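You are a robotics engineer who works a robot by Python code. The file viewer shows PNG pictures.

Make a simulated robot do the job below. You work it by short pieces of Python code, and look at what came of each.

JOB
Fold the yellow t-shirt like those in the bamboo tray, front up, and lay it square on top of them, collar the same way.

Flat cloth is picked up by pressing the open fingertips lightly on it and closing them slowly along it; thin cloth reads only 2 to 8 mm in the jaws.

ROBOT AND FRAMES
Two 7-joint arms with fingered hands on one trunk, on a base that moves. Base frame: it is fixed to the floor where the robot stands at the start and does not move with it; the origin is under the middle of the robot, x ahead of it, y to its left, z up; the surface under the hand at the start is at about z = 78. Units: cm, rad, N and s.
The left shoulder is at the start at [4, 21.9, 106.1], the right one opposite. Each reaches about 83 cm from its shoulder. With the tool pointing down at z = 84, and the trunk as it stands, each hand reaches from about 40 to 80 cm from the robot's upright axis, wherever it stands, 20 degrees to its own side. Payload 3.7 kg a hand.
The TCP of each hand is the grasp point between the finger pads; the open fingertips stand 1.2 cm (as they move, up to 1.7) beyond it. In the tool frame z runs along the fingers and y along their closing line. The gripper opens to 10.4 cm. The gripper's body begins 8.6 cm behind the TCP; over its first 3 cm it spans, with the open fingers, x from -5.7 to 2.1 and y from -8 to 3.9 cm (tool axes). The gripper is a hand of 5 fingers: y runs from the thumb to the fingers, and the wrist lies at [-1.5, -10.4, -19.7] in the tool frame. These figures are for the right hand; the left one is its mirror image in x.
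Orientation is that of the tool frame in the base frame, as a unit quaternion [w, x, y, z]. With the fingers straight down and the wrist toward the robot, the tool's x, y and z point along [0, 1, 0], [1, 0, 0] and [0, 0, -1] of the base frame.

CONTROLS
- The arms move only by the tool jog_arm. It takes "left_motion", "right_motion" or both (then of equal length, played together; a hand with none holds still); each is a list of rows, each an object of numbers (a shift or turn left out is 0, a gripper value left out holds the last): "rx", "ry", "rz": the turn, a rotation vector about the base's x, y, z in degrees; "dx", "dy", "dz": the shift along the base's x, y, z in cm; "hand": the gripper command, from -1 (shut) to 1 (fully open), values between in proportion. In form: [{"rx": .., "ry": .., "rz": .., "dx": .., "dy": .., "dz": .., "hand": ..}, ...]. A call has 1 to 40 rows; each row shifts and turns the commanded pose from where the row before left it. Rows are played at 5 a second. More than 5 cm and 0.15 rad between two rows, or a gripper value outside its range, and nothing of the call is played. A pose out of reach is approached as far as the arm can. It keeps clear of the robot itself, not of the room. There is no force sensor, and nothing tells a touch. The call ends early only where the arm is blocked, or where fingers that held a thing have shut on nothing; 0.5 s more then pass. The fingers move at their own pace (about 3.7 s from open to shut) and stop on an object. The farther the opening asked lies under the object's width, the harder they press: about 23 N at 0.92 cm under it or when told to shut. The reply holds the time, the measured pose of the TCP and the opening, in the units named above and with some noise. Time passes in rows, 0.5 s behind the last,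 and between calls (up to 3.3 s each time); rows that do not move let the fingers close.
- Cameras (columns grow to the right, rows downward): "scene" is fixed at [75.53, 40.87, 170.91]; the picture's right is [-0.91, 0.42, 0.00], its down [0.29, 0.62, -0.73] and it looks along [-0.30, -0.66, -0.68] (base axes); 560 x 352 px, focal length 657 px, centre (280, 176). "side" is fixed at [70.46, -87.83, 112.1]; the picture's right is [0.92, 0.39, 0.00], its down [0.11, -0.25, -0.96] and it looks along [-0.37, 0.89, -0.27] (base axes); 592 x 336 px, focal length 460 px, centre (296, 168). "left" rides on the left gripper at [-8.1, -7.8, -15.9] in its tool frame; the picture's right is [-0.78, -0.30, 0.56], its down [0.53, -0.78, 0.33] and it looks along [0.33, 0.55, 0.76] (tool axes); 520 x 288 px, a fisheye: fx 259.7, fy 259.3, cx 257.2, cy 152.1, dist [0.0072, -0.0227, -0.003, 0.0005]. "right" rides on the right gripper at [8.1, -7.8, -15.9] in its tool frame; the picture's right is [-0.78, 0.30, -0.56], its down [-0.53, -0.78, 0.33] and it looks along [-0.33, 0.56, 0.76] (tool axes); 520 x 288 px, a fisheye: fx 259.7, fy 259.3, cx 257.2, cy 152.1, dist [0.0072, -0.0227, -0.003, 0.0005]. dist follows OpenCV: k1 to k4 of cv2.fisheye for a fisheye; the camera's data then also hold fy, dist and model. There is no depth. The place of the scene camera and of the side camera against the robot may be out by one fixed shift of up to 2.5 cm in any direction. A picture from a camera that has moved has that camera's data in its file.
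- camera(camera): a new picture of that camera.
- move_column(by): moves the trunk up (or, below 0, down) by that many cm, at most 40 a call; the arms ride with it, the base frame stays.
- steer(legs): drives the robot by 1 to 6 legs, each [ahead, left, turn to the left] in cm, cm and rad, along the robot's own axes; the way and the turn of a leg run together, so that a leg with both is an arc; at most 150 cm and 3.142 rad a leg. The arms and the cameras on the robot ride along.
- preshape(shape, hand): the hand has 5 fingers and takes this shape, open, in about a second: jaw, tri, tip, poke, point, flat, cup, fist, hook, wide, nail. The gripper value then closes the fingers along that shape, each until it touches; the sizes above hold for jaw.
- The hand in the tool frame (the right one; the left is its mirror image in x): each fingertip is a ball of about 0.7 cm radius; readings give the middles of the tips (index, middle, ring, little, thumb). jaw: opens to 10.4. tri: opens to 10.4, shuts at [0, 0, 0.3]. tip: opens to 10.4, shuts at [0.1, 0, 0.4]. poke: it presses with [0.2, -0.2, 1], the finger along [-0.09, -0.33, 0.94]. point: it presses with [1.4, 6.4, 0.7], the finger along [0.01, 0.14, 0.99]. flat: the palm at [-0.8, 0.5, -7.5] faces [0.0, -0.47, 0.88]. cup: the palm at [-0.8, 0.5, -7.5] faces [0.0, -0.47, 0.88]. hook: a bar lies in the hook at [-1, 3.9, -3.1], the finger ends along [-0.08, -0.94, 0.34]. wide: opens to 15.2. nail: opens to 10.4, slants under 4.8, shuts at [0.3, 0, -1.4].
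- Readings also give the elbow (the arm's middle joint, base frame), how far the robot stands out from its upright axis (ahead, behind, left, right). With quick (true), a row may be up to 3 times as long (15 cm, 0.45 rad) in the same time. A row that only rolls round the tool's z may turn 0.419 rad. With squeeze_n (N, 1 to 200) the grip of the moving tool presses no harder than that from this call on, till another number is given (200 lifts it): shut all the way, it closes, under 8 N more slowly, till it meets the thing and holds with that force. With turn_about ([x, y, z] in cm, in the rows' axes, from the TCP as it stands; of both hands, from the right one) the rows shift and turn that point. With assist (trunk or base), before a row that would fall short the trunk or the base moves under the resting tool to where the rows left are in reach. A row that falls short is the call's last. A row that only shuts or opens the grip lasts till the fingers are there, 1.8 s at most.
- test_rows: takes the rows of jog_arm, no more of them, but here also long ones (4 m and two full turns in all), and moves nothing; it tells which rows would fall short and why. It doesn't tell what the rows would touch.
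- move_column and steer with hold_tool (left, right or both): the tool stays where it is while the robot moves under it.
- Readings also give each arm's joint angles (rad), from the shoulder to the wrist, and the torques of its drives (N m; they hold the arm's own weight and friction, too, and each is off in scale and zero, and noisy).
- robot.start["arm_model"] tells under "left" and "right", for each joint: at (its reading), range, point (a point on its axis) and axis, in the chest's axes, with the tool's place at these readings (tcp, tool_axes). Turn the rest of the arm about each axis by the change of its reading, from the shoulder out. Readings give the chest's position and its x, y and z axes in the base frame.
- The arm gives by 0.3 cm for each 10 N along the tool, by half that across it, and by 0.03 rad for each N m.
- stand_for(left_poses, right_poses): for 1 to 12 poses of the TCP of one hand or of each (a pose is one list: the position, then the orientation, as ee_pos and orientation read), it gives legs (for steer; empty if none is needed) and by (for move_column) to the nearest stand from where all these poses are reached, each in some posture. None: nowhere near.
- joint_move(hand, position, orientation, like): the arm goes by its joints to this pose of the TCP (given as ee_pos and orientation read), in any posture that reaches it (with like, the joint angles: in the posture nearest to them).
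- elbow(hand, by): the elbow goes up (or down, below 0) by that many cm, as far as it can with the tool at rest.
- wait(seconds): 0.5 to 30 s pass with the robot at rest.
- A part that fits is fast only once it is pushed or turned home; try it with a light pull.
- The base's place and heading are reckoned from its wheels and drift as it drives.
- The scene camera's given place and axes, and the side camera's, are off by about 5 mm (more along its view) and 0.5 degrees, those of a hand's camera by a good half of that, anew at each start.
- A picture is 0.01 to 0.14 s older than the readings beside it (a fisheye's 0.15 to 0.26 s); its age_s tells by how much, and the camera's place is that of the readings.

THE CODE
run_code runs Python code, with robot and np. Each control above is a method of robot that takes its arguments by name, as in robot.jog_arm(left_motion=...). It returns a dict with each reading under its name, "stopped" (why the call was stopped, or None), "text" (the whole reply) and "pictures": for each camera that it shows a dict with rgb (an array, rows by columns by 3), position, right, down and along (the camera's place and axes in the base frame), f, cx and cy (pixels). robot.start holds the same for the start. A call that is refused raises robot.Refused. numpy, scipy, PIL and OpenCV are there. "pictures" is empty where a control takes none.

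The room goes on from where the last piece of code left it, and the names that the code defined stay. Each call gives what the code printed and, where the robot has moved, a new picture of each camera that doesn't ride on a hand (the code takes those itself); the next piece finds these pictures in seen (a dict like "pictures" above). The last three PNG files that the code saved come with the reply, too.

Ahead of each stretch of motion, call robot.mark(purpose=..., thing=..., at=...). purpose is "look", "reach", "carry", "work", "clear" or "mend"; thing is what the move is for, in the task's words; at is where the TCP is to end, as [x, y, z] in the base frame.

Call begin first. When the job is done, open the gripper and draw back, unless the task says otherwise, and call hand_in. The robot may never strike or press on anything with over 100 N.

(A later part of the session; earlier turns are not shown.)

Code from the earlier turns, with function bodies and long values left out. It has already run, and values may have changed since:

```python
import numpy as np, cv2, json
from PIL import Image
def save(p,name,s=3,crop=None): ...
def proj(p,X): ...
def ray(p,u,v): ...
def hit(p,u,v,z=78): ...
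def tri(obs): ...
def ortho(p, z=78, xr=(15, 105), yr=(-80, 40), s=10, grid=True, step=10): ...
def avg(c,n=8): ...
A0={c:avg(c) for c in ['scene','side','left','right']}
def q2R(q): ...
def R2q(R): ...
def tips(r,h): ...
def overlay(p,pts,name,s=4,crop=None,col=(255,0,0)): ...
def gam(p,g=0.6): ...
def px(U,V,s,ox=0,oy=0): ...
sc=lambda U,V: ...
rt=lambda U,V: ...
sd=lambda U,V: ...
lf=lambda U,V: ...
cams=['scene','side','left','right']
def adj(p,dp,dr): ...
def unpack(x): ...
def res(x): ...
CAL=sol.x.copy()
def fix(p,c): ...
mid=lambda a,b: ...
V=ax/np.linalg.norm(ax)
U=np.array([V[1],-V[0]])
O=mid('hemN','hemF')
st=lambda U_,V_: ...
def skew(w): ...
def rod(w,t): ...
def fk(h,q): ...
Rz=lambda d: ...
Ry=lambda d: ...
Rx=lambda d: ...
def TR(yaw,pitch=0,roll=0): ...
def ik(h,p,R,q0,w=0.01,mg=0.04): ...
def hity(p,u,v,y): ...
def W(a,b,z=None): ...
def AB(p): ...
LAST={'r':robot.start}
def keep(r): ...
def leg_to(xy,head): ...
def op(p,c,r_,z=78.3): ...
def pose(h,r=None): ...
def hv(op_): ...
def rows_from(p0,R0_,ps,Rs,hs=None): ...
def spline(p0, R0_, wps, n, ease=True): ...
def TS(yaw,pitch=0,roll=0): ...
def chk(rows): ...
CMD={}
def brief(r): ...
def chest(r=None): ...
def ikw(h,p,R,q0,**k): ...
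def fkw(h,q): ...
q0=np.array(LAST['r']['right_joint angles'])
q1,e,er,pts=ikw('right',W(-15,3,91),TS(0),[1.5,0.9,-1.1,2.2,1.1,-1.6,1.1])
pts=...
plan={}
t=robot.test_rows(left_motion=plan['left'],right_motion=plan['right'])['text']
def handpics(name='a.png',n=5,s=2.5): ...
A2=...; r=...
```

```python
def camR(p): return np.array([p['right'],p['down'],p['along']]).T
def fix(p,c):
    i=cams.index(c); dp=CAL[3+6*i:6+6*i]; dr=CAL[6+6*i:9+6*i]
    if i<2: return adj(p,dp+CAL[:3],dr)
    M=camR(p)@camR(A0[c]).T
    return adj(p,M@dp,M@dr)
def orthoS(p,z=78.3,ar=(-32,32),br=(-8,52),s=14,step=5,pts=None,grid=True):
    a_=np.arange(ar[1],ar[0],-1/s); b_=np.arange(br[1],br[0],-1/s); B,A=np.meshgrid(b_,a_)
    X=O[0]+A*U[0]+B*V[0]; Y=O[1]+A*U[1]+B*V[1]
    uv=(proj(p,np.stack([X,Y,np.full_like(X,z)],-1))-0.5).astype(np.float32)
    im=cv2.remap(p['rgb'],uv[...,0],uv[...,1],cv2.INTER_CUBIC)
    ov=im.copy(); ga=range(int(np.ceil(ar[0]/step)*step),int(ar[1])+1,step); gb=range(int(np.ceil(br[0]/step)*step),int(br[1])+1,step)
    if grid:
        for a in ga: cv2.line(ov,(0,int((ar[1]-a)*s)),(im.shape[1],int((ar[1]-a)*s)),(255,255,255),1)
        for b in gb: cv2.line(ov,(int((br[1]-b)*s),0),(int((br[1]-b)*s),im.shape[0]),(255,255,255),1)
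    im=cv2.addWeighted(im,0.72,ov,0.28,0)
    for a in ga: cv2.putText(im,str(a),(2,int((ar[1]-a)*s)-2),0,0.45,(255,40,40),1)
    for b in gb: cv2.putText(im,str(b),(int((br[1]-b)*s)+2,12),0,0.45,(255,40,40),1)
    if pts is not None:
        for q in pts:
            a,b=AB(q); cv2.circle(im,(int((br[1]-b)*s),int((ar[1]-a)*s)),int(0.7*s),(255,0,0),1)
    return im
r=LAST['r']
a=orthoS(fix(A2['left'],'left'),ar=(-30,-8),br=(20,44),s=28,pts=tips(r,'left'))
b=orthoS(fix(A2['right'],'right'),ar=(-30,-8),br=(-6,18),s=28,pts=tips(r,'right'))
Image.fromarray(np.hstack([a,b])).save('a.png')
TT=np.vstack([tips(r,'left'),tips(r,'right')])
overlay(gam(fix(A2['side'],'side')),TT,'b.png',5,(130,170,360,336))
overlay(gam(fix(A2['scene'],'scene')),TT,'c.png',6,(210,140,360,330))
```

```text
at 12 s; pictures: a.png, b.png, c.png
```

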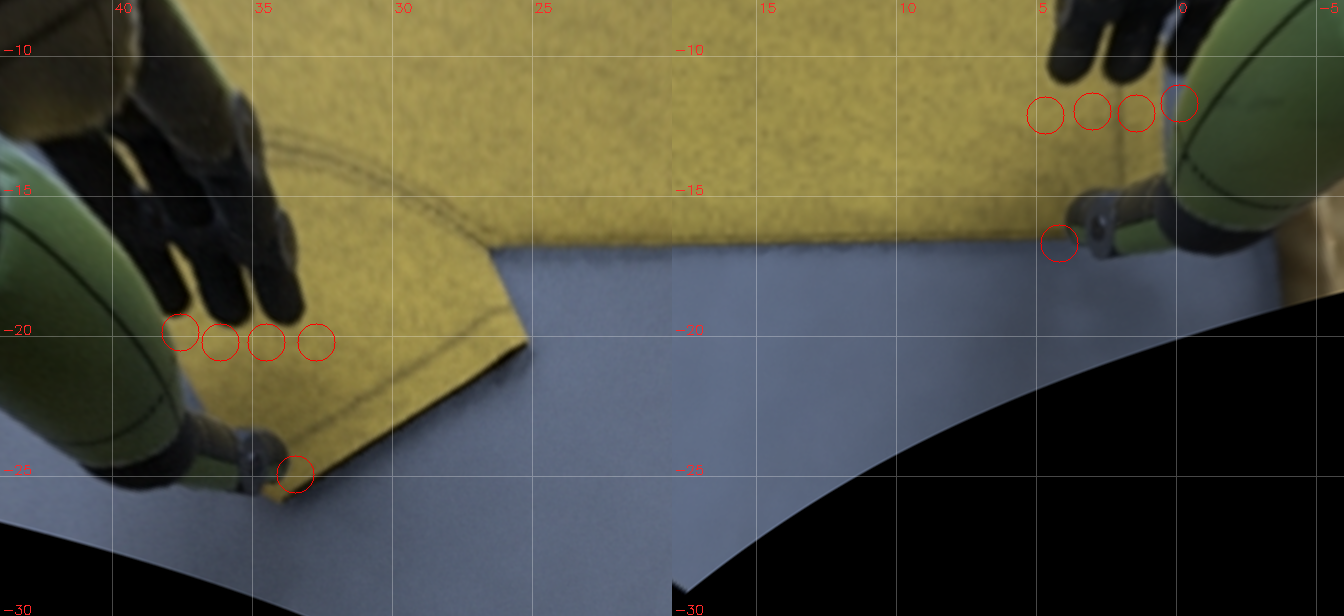

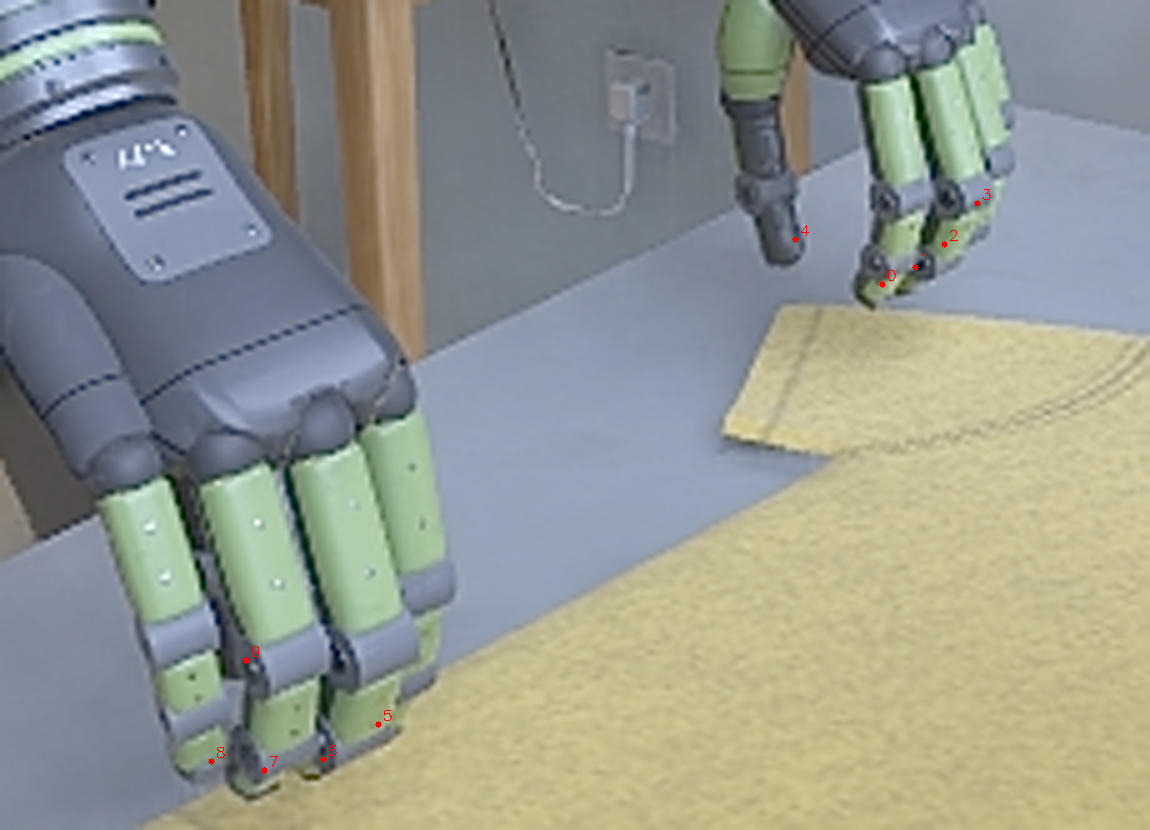

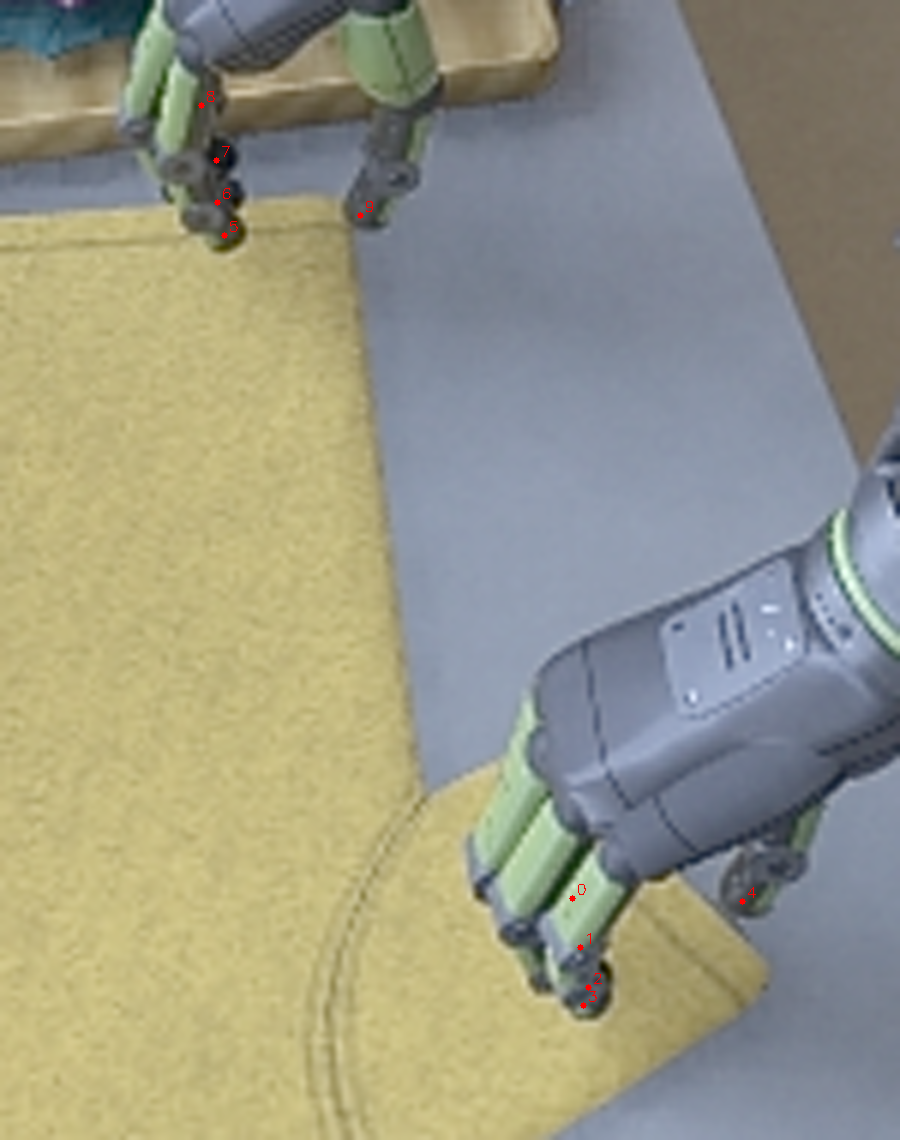

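```python
def go(targets,n,hand=None,ease=False,**kw):
    m={}
    for h,t in targets.items():
        p0,R_=CMD[h]; wps=t if isinstance(t,list) else [(1,t[0],t[1])]
        ps,Rs=spline(p0,R_,wps,n,ease)
        hh=hand[h] if isinstance(hand,dict) else hand
        hs=None if hh is None else (list(hh) if np.ndim(hh) else [hh]*n)
        m[h+'_motion']=rows_from(p0,R_,ps,Rs,hs)
    r=keep(robot.jog_arm(**m,**kw))
    for h,t in targets.items():
        CMD[h]=(t[-1][1],t[-1][2]) if isinstance(t,list) else t
    if r['stopped']: print('STOPPED',r['stopped'])
    return r
def force(h,r,r0):
    q=np.array(r[h+'_joint angles']); p,R,pts,axs=fk(h,q); J=np.cross(axs,p-pts)/100
    dt=np.array(r[h+'_joint torques'])-np.array(r0[h+'_joint torques']); w=1/np.array([.6,.6,.4,.4,.1,.1,.1])
    Fz=-(J[:,2]*w)@(dt*w)/((J[:,2]*w)@(J[:,2]*w))
    return round(float(Fz),1),dt.round(2)
def show(r,r0):
    for h in ['left','right']:
        p,R=pose(h,r); print(h,'cmd',round(CMD[h][0][2],2),'z',p[2],'ab',AB(p).round(2),'F',*force(h,r,r0),'tip',np.array(r[h+'_fingertips'])[[0,1,4],1:].ravel(),'op',r[h+'_opening'])
G={'left':(-22.3,33.8),'right':(-14.1,4)}
r0=go({h:(W(*G[h],80.1),TS(0)) for h in G},3); show(r0,r0)
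for z in [79.6,79.25]:
    r=go({h:(W(*G[h],z),TS(0)) for h in G},1); show(r,r0)
    if max(force(h,r,r0)[0] for h in G)>4: break
```

```text
left cmd 80.1 z 80.18 ab [-22.38  33.92] F 0.0 [0. 0. 0. 0. 0. 0. 0.] tip [ 2.3   0.51  2.32  0.41 -2.42  0.31] op 3.1
right cmd 80.1 z 80.07 ab [-14.16   4.13] F 0.0 [0. 0. 0. 0. 0. 0. 0.] tip [ 2.23  0.4   2.35  0.42 -2.35  0.34] op 3.17
left cmd 79.6 z 79.7 ab [-22.35  33.89] F -0.0 [ 0.03  0.29 -0.47  0.44 -0.02 -0.11  0.01] tip [ 2.3   0.51  2.32  0.41 -2.42  0.31] op 3.1
right cmd 79.6 z 79.56 ab [-14.12   4.09] F 0.3 [-0.14 -0.51 -0.05 -0.09  0.01 -0.12 -0.01] tip [ 2.23  0.4   2.35  0.42 -2.35  0.34] op 3.17
left cmd 79.25 z 79.44 ab [-22.35  33.88] F 1.6 [-0.44 -0.3  -0.43  0.23  0.17  0.07 -0.08] tip [ 2.3   0.51  2.32  0.41 -2.42  0.31] op 3.1
right cmd 79.25 z 79.22 ab [-14.2   4.1] F 0.3 [ 0.   -0.64  0.14 -0.53  0.02 -0.06 -0.02] tip [ 2.23  0.4   2.35  0.42 -2.35  0.34] op 3.17
at 14 s; pictures: scene, side
```

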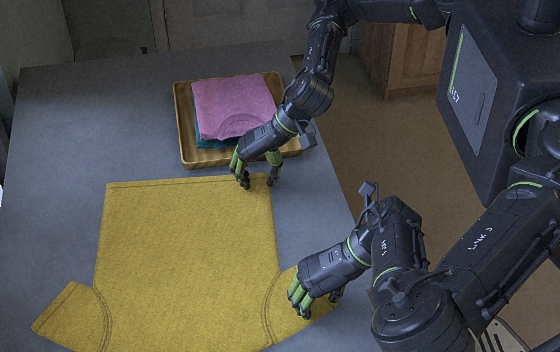

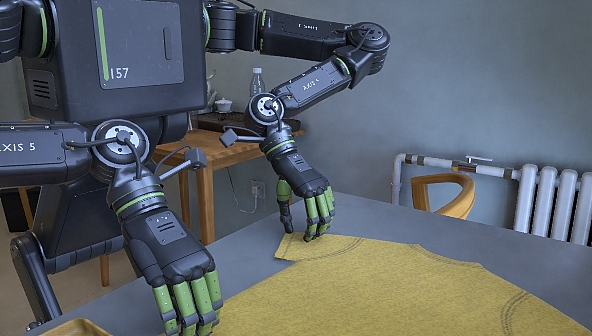

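```python
r=go({'left':(W(*G['left'],79.0),TS(0)),'right':(W(*G['right'],78.85),TS(0))},1); show(r,r0)
Ax=handpics()
```

```text
left cmd 79.0 z 79.36 ab [-22.37  33.9 ] F 5.8 [-2.31 -0.14 -1.89 -1.35  0.42  0.17 -0.01] tip [ 2.3   0.51  2.32  0.41 -2.42  0.31] op 3.37
right cmd 78.85 z 78.97 ab [-14.1    4.19] F 5.0 [-1.   -0.49 -1.19 -1.1   0.61 -0.28 -0.13] tip [ 2.18  0.4   2.15  0.38 -2.35  0.34] op 3.17
at 15 s; pictures: scene, side, a.png
```

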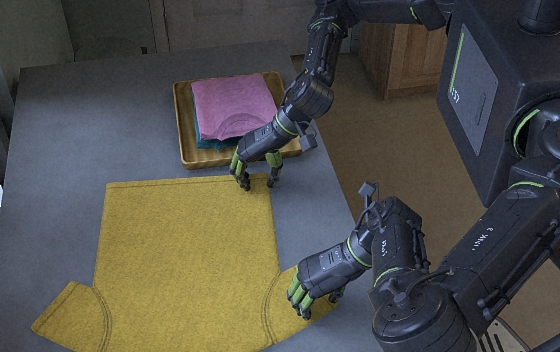

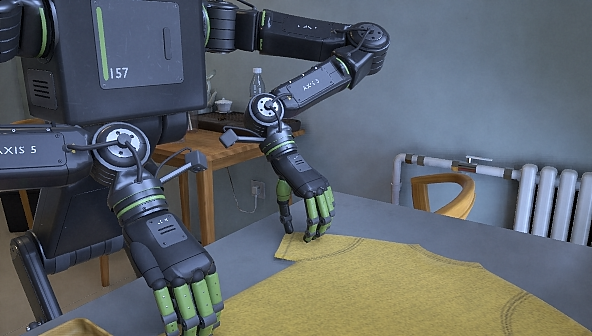

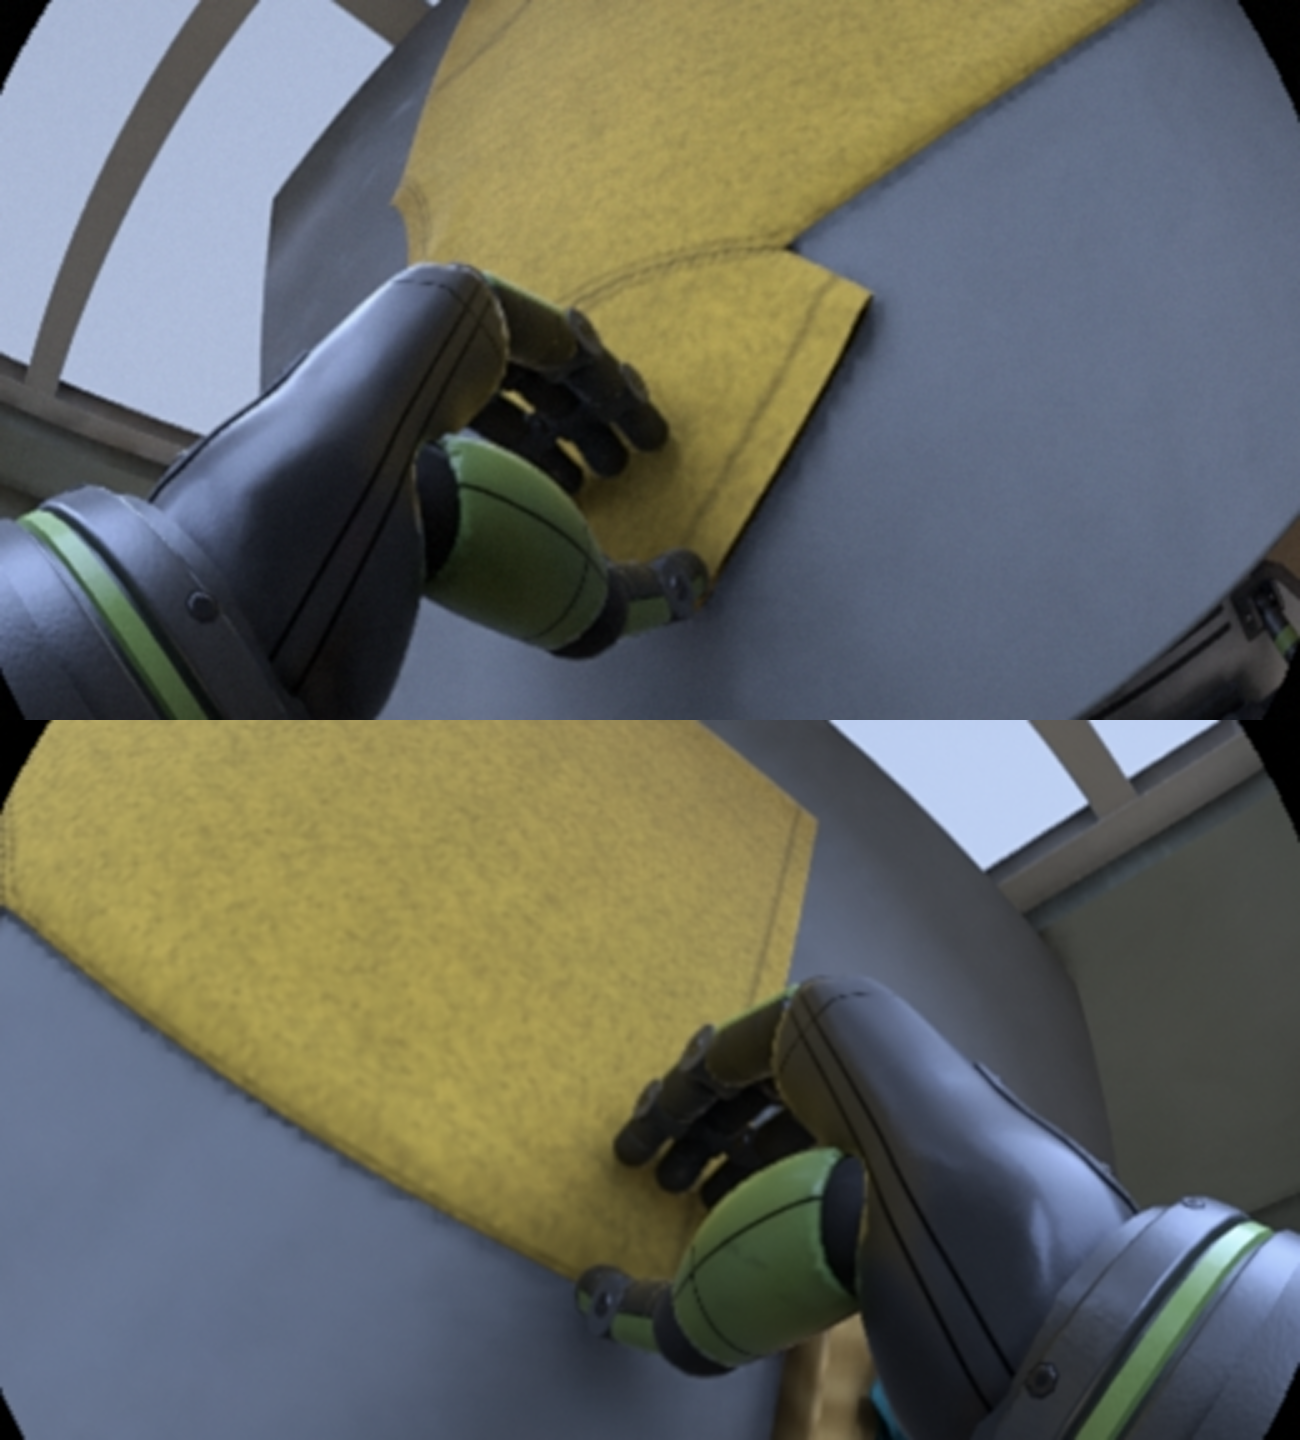

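```python
robot.mark(purpose='work',thing='pinch and fold the near side of the yellow t-shirt',at=W(5,33.8,81).round(1).tolist())
r=go({'left':[(0.75,W(-21.0,33.8,79.0),TS(0)),(1,W(-20.9,33.8,79.0),TS(0))],'right':[(0.75,W(-12.8,4,78.8),TS(0)),(1,W(-12.7,4,78.8),TS(0))]},10,hand=[2.8,2.4,2.0,1.6,1.2,0,0,0,0,0]); show(r,r0)
Ax=handpics()
save(Ax['side'],'b.png',4,(130,170,400,336))
```

```text
left cmd 79.0 z 79.35 ab [-20.99  33.88] F 5.2 [-1.26  0.48 -1.74 -1.46  0.42  0.2  -0.06] tip [ 1.    0.35  0.54  0.16 -0.03 -0.17] op 0.48
right cmd 78.8 z 78.95 ab [-12.74   4.16] F 4.3 [-0.63 -0.14 -1.06 -1.7   0.38 -0.48 -0.13] tip [ 1.12  0.4   0.76  0.23  0.03 -0.03] op 0.64
at 17 s; pictures: scene, side, a.png, b.png
```

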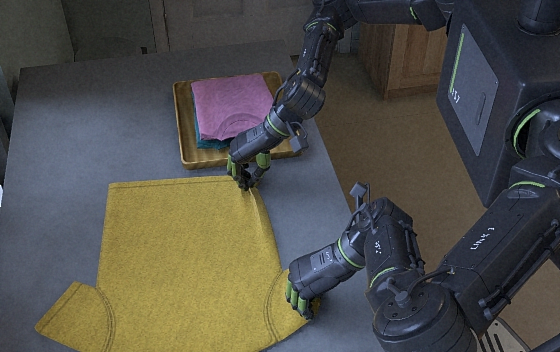

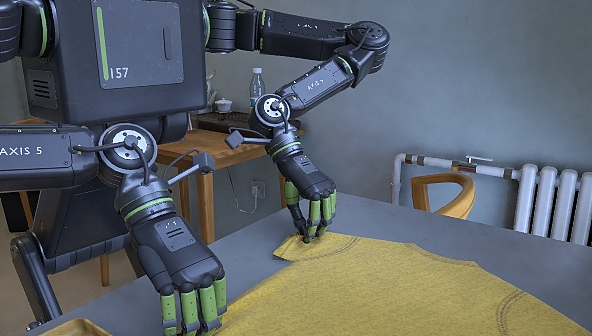

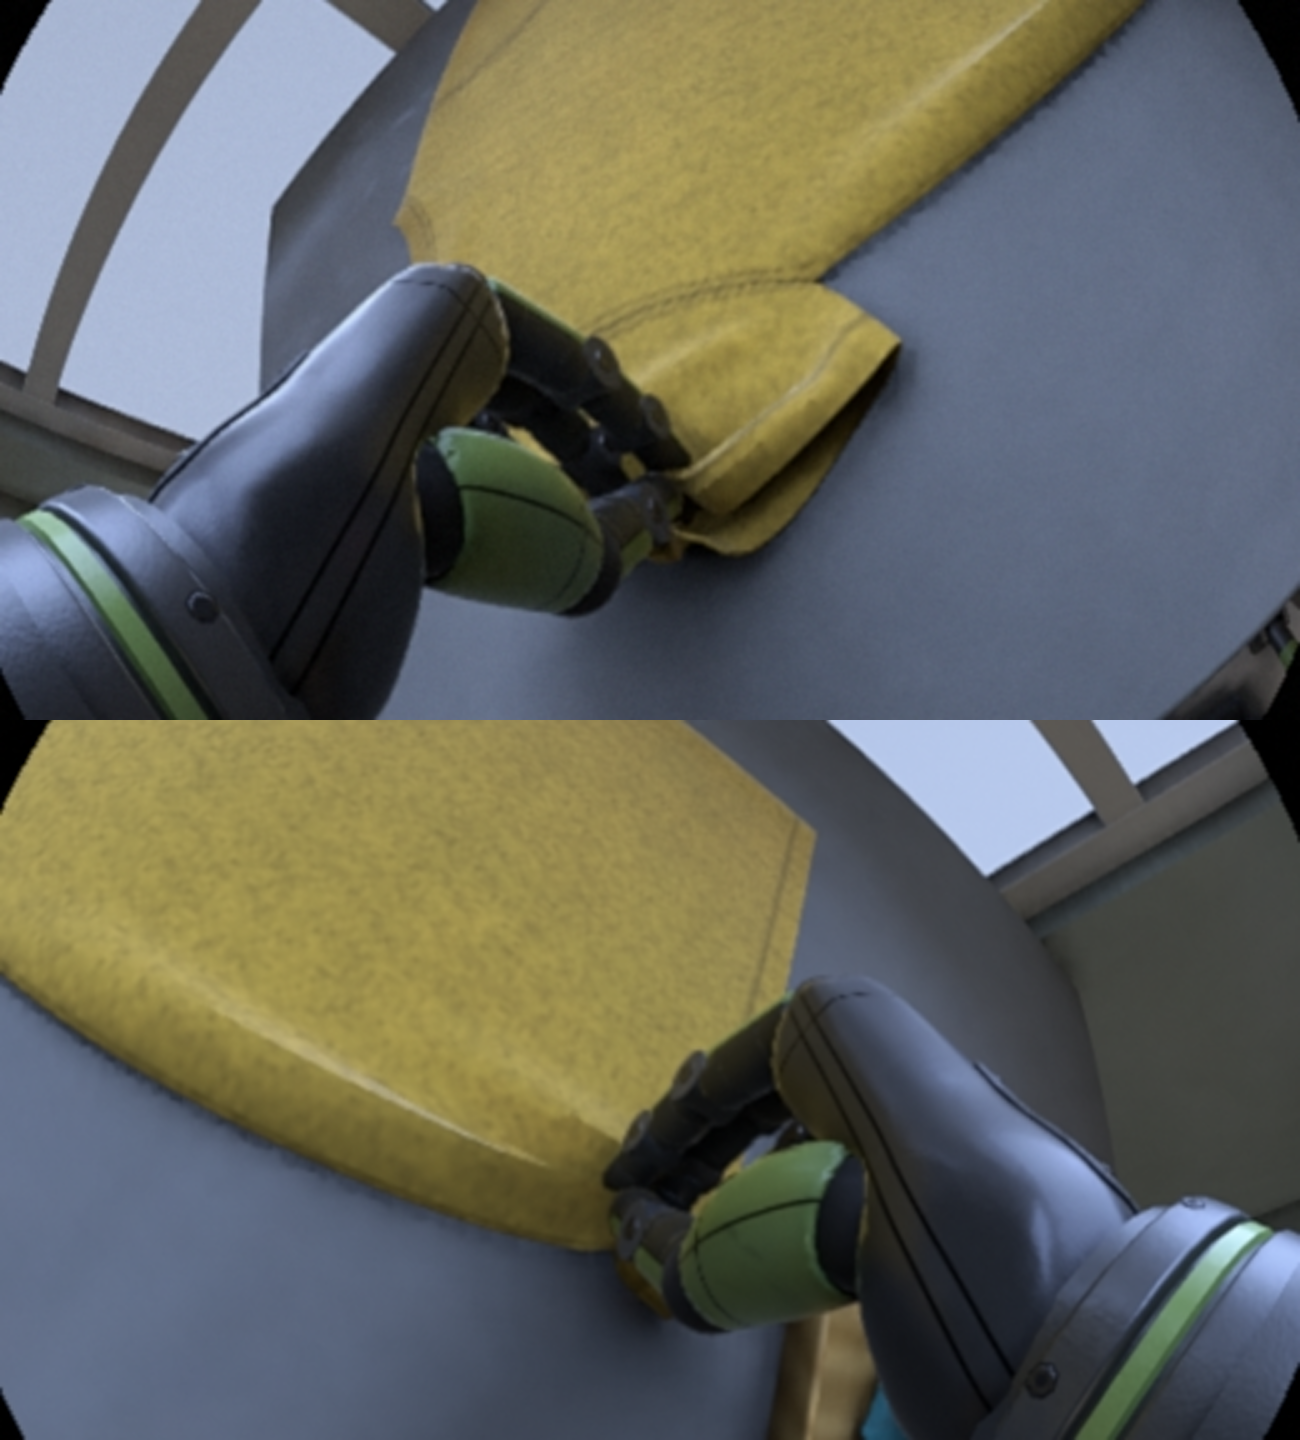

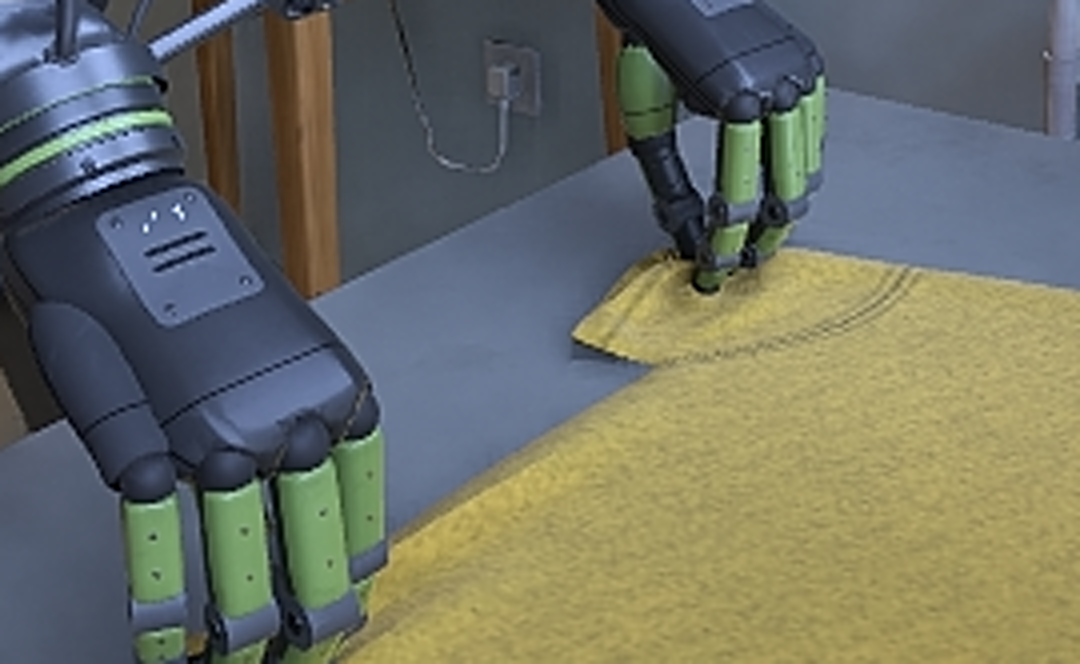

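```python
def arc(af,b,rad,zb,angs,pit,sgn=1,hs=1.0,yaw=0):
    # angle 0: on the outside of the fold line
    out=[]
    for i,(t,p_) in enumerate(zip(angs,pit)):
        out.append(((i+1)/len(angs),W(af-sgn*rad*np.cos(np.radians(t)),b,zb+hs*rad*np.sin(np.radians(t))),TS(yaw,p_)))
    return out
angs=[15,35,60,90]; pit=[0,-3,-8,-14]
r=go({'left':arc(-9.1,33.8,11.8,79.3,angs,pit,hs=0.96),'right':arc(-8.9,4,3.9,79.0,angs,pit,hs=1.05)},10,ease=True); show(r,r0)
Ax=handpics()
save(Ax['side'],'b.png',3,(130,100,592,336))
```

```text
STOPPED stopped in row 10 (right hand): the held thing left the tool; the commanded pose is now the measured one
left cmd 90.63 z 90.67 ab [-9.47 33.86] F -5.3 [ 2.95 -0.26  1.55 -3.22  0.14  0.38  0.02] tip [ 0.82  0.39  0.46  0.28  0.54 -0.2 ] op 0.0
right cmd 83.1 z 83.06 ab [-9.01  4.19] F -2.4 [ 3.17 -0.87  1.06 -0.94  0.29 -0.11  0.  ] tip [ 0.04  0.17  0.22  0.25  1.14 -0.38] op 0.0
at 20 s; pictures: scene, side, a.png, b.png
```

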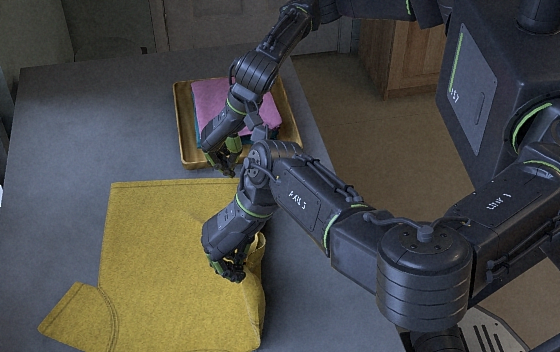

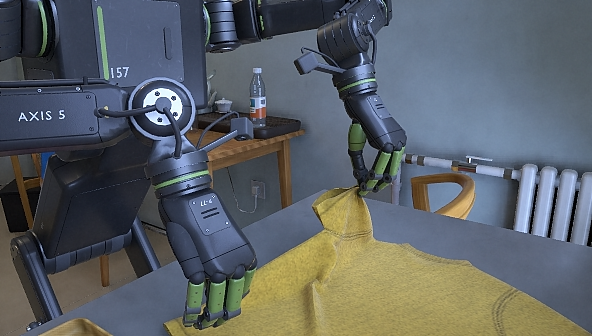

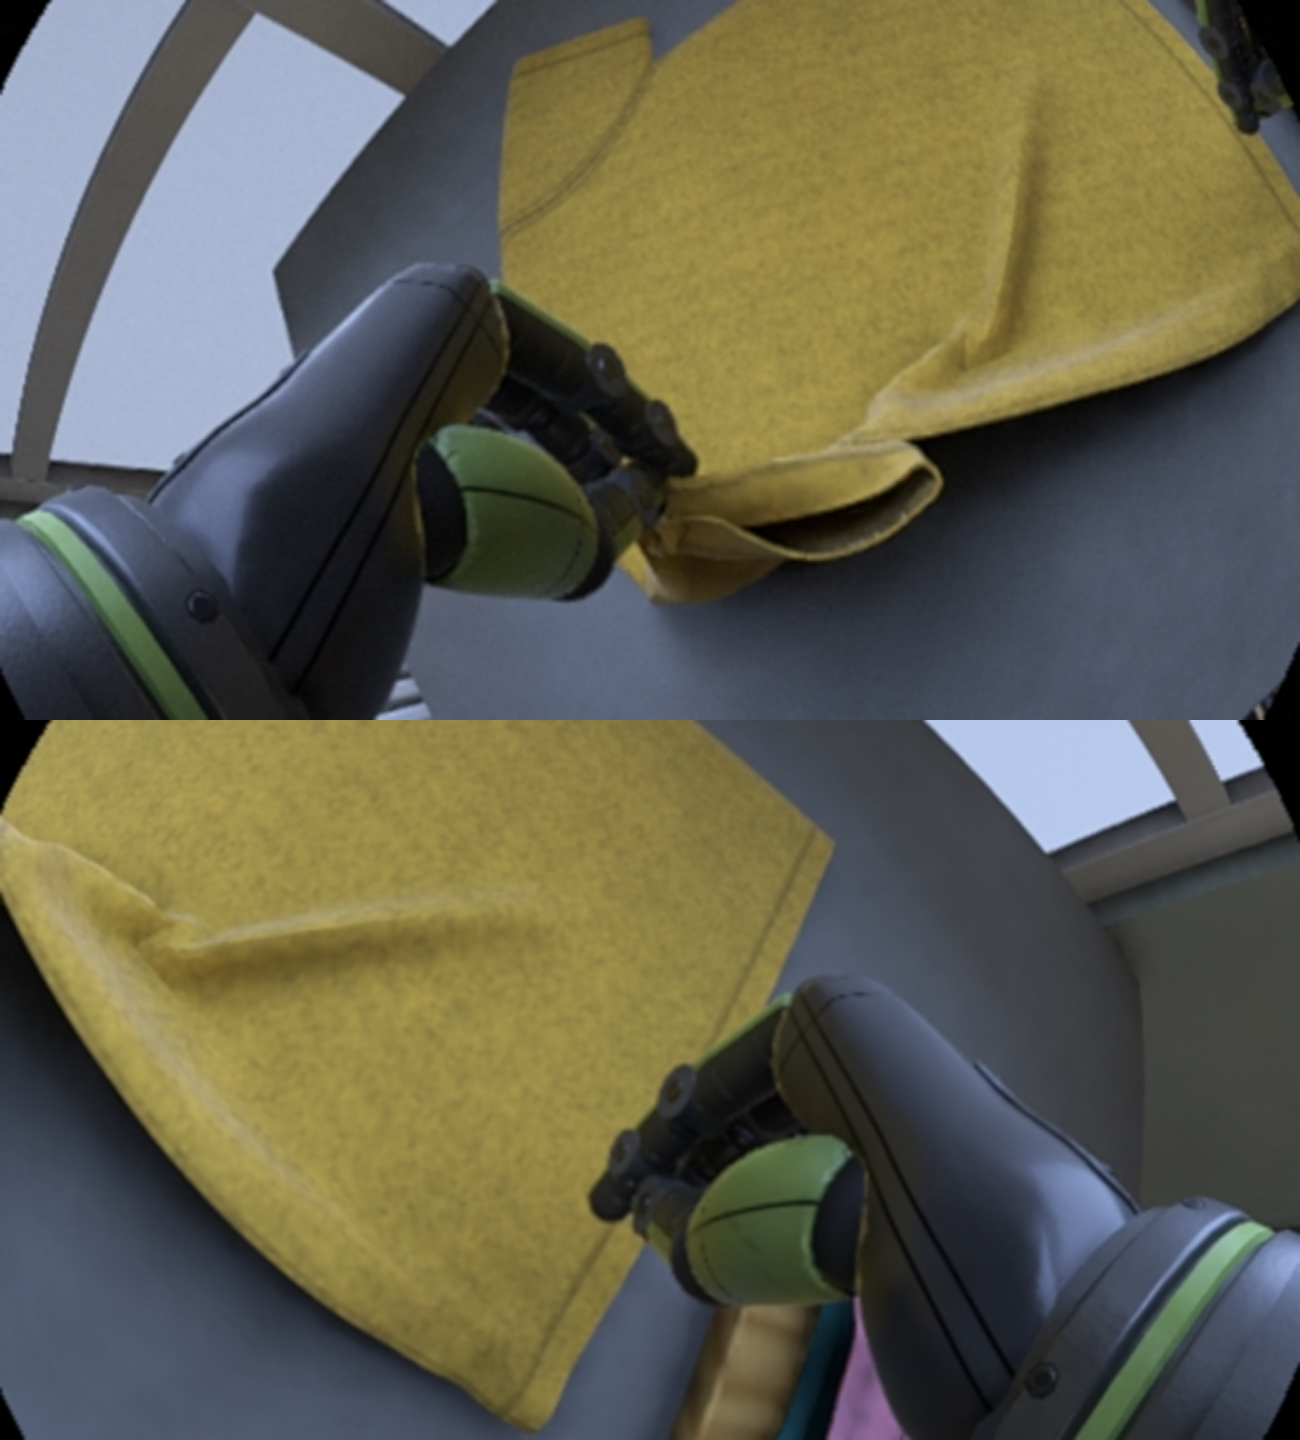

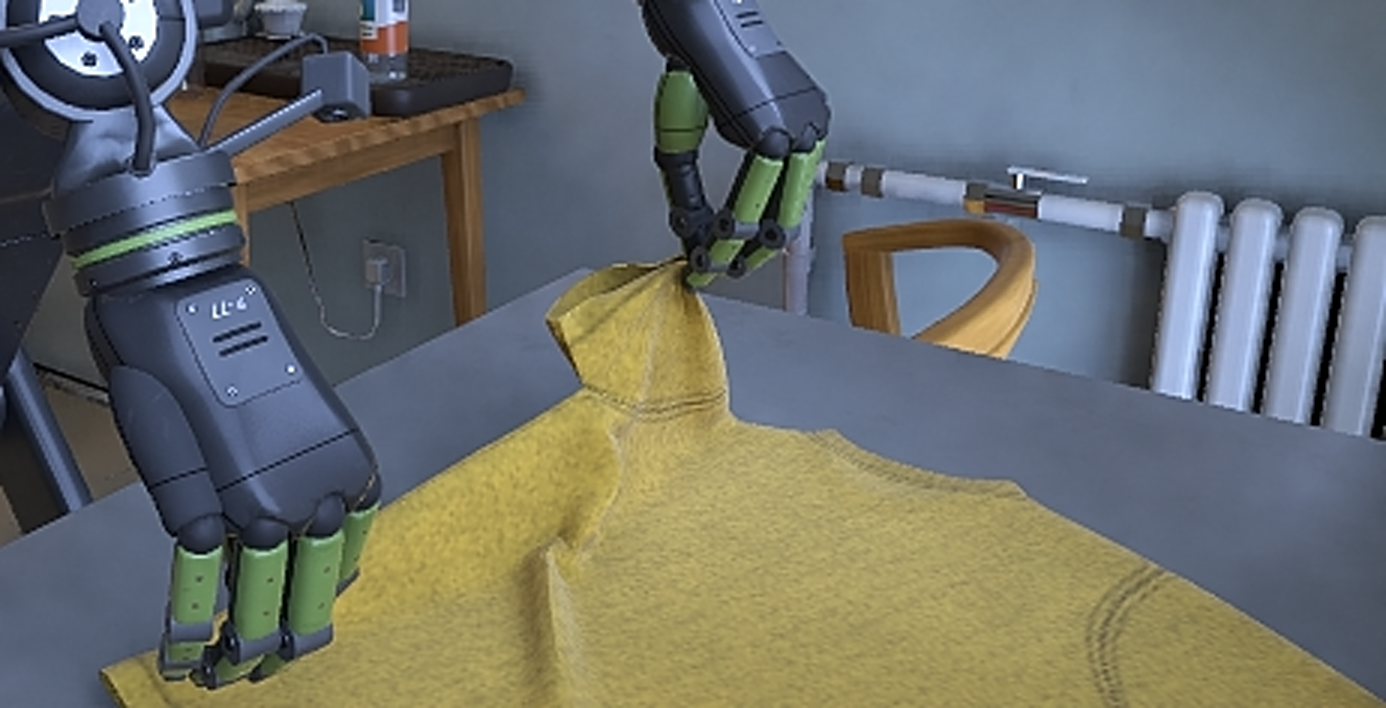

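```python
r=LAST['r']; print(r['text'])
a=orthoS(fix(Ax['right'],'right'),ar=(-24,20),br=(-6,28),s=20)
b=orthoS(fix(Ax['scene'],'scene'),ar=(-24,20),br=(-6,28),s=20)
Image.fromarray(np.hstack([a,b])).save('a.png')
Image.fromarray(np.hstack([cv2.resize(gam(Ax['left'],0.45)['rgb'][130:260,190:320],None,fx=5,fy=5,interpolation=cv2.INTER_CUBIC),cv2.resize(gam(Ax['right'],0.45)['rgb'][130:260,200:330],None,fx=5,fy=5,interpolation=cv2.INTER_CUBIC)])).save('b.png')
```

```text
clock: 19.8
left_ee_pos: [55.74, -21.06, 90.67]
left_orientation: [-0.098, 0.808, 0.577, -0.071]
left_opening: 0.0
left_shape: jaw
left_fingertips: [[-0.98, 0.82, 0.39], [1.08, 0.46, 0.28], [2.65, 0.13, -0.02], [4.35, 0.32, -1.15], [-0.02, 0.54, -0.2]]
left_joint angles: [1.77, 0.696, -1.913, 1.92, 1.241, -1.187, 1.309]
left_joint torques: [13.4, 0.11, 6.58, -0.54, -0.52, 0.12, 0.03]
left_elbow: [47.11, 10.5, 119.61]
right_ee_pos: [46.61, -49.29, 83.06]
right_orientation: [-0.099, 0.807, 0.578, -0.073]
right_opening: 0.0
right_shape: jaw
right_fingertips: [[0.78, 0.04, 0.17], [-1.14, 0.22, 0.25], [-2.67, 0.26, 0.15], [-4.32, 0.54, -1.16], [-0.04, 1.14, -0.38]]
right_joint angles: [1.147, 0.761, -1.365, 1.869, 0.892, -1.388, 1.115]
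right_joint torques: [13.37, 2.2, 7.78, 3.66, -0.6, 0.15, 0.1]
right_elbow: [18.2, -67.5, 105.6]
left joints allow a turn about the tool's z of: [3.142, -2.443]
right joints allow a turn about the tool's z of: [2.443, -2.793]
trunk travel left (down, up): [-38.9, 8.2]
robot x, y, heading: [6.39, -19.08, -0.32]
stands out: [54.0, 35.0, 48.0, 49.0]
chest position: [6.87, -19.18, 115.16]
chest axes: [[0.9489, -0.3154, -0.003], [0.3154, 0.9489, 0.0003], [0.0028, -0.0012, 1.0]]
stopped in row 10 (right hand): the held thing left the tool; the commanded pose is now the measured one
at 20 s; pictures: a.png, b.png
```

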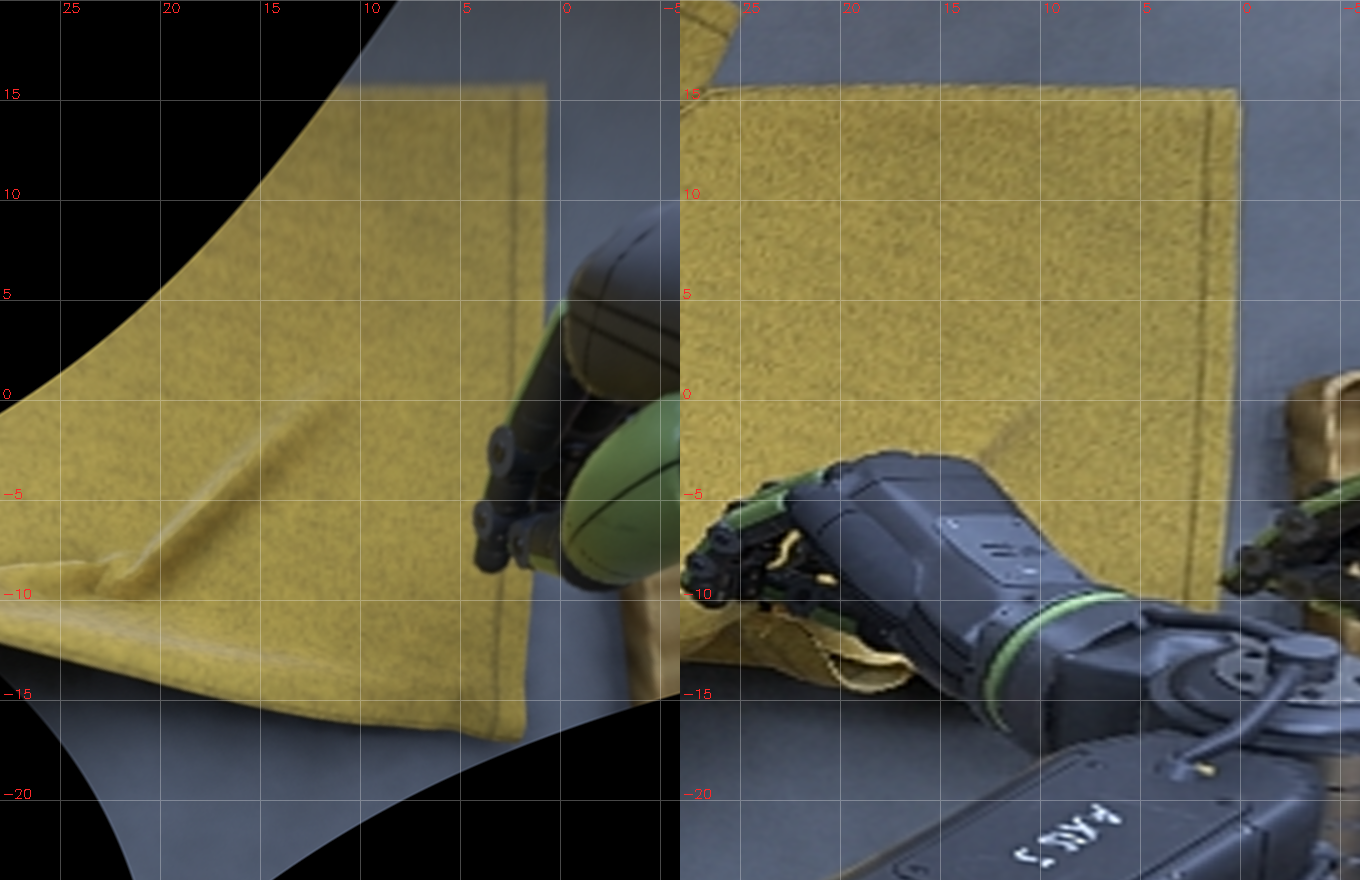

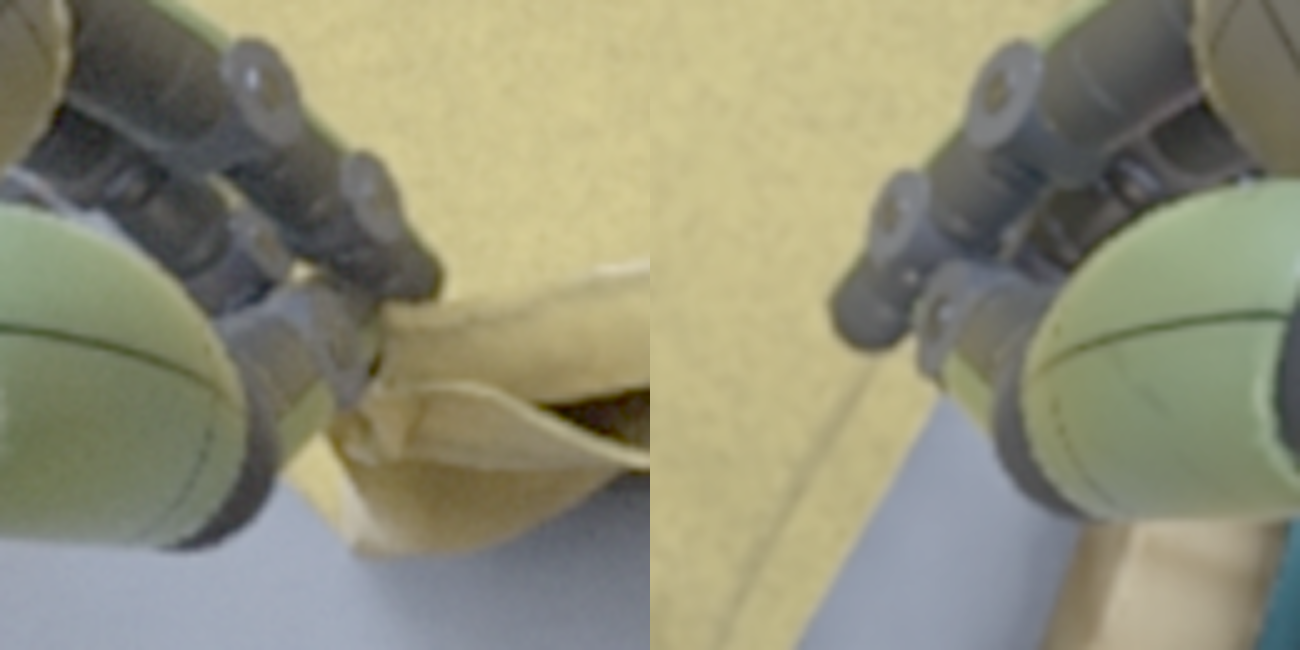

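```python
Lx,Rx_=fix(Ax['left'],'left'),fix(Ax['right'],'right')
# silhouettes of the near edge in both hand pictures
eR=[(533,1430),(490,1412),(450,1382),(400,1355),(350,1325),(300,1290),(250,1245),(200,1190),(150,1128),(100,1060),(50,975),(0,875)]
eL=[(1298,298),(1260,322),(1220,345),(1160,372),(1100,392),(1040,410),(980,426),(915,438)]
from scipy.interpolate import interp1d
eLi=np.array(eL)/2.5
for U_,V_ in eR:
    u,v=U_/2.5,(V_-720)/2.5; best=None
    for z in np.arange(77,88,0.05):
        X=hit(Rx_,u,v,z); uv=proj(Lx,X)
        if eLi[-1,0]<=uv[0]<=eLi[0,0]:
            d=abs(np.interp(uv[0],eLi[::-1,0],eLi[::-1,1])-uv[1])
            if best is None or d<best[0]: best=(d,X)
    if best: print(AB(best[1]).round(1),best[1][2].round(1),round(best[0],1))
save(gam(Ax['side']),'a.png',6,(140,200,360,336))
```

```text
[-16.7   5.4] 77.0 0.0
[-16.3   8. ] 79.1 0.0
[-15.9  10.1] 80.5 0.0
[-15.6  11.9] 81.4 0.0
[-15.3  13.8] 81.3 0.0
[-14.8  15.9] 80.9 0.0
[-14.1  18.1] 81.2 0.0
[-13.4  20.5] 81.7 0.0
[-12.5  23.6] 82.1 0.0
[-11.5  26.4] 84.2 0.7
at 20 s; pictures: a.png
```

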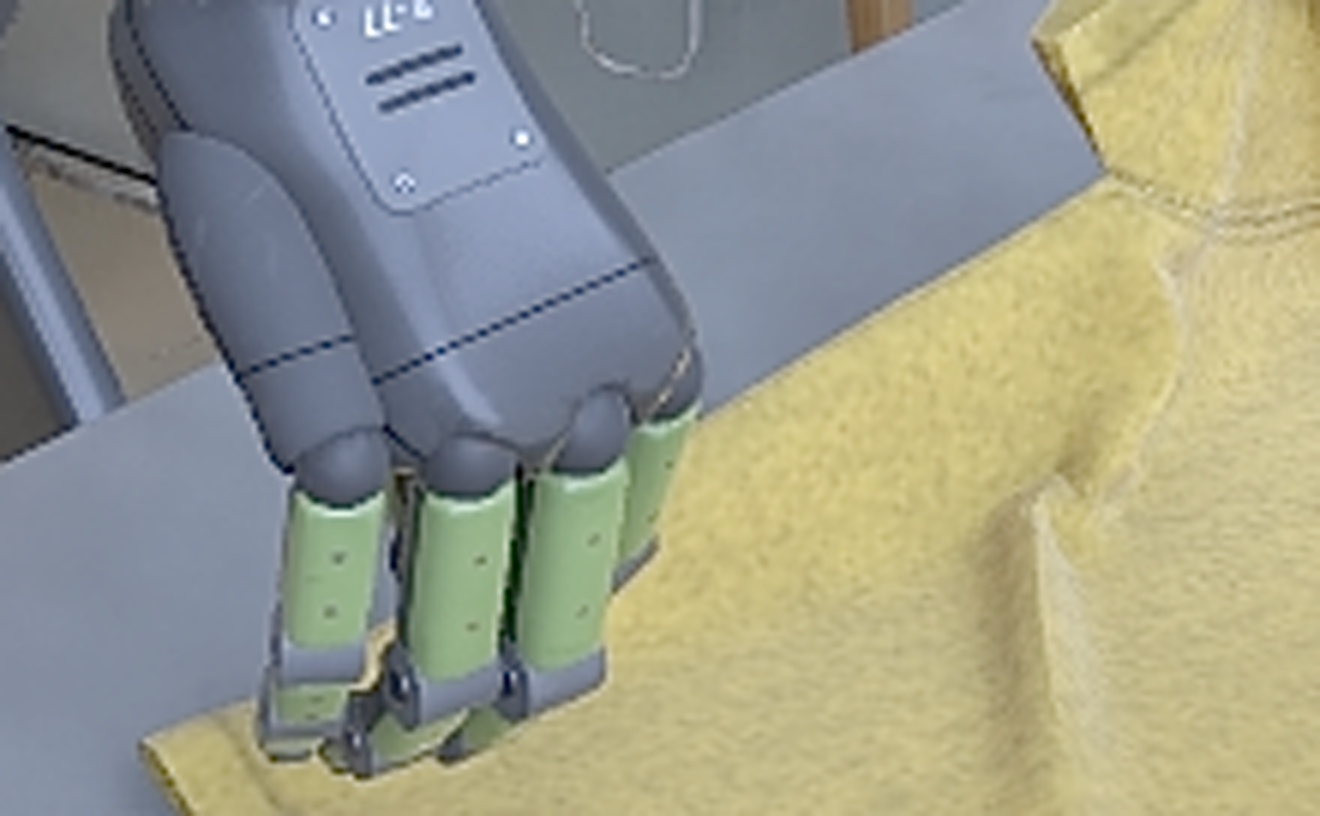

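```python
for h in ['left','right']: CMD[h]=pose(h)
robot.mark(purpose='mend',thing='near hem corner of the yellow t-shirt',at=W(-14.9,6.5,78.8).round(1).tolist())
r0=go({'right':[(0.6,W(-14.2,6.2,82.6),TS(0,2)),(1,W(-14.9,6.5,80.0),TS(0,5))]},9,hand=4.4,ease=True,squeeze_n=10); show(r0,r0)
r=go({'right':(W(-14.9,6.5,78.75),TS(0,5))},3); show(r,r0)
Ax=handpics(n=3)
```

```text
left cmd 90.67 z 90.67 ab [-9.51 33.85] F 0.0 [0. 0. 0. 0. 0. 0. 0.] tip [ 0.82  0.39  0.46  0.28  0.54 -0.2 ] op 0.0
right cmd 80.0 z 80.07 ab [-14.99   6.5 ] F 0.0 [0. 0. 0. 0. 0. 0. 0.] tip [ 2.84  0.38  2.99  0.44 -2.97  0.27] op 4.48
left cmd 90.67 z 90.7 ab [-9.56 33.87] F -0.2 [-0.25 -0.17  0.25 -0.78  0.09  0.1  -0.1 ] tip [ 0.82  0.39  0.46  0.28  0.54 -0.2 ] op 0.0
right cmd 78.75 z 79.13 ab [-14.92   6.53] F 6.7 [-2.25 -0.47 -2.41 -1.75  0.73 -0.04 -0.08] tip [ 2.84  0.38  2.99  0.44 -2.97  0.27] op 4.44
at 24 s; pictures: scene, side, a.png
```

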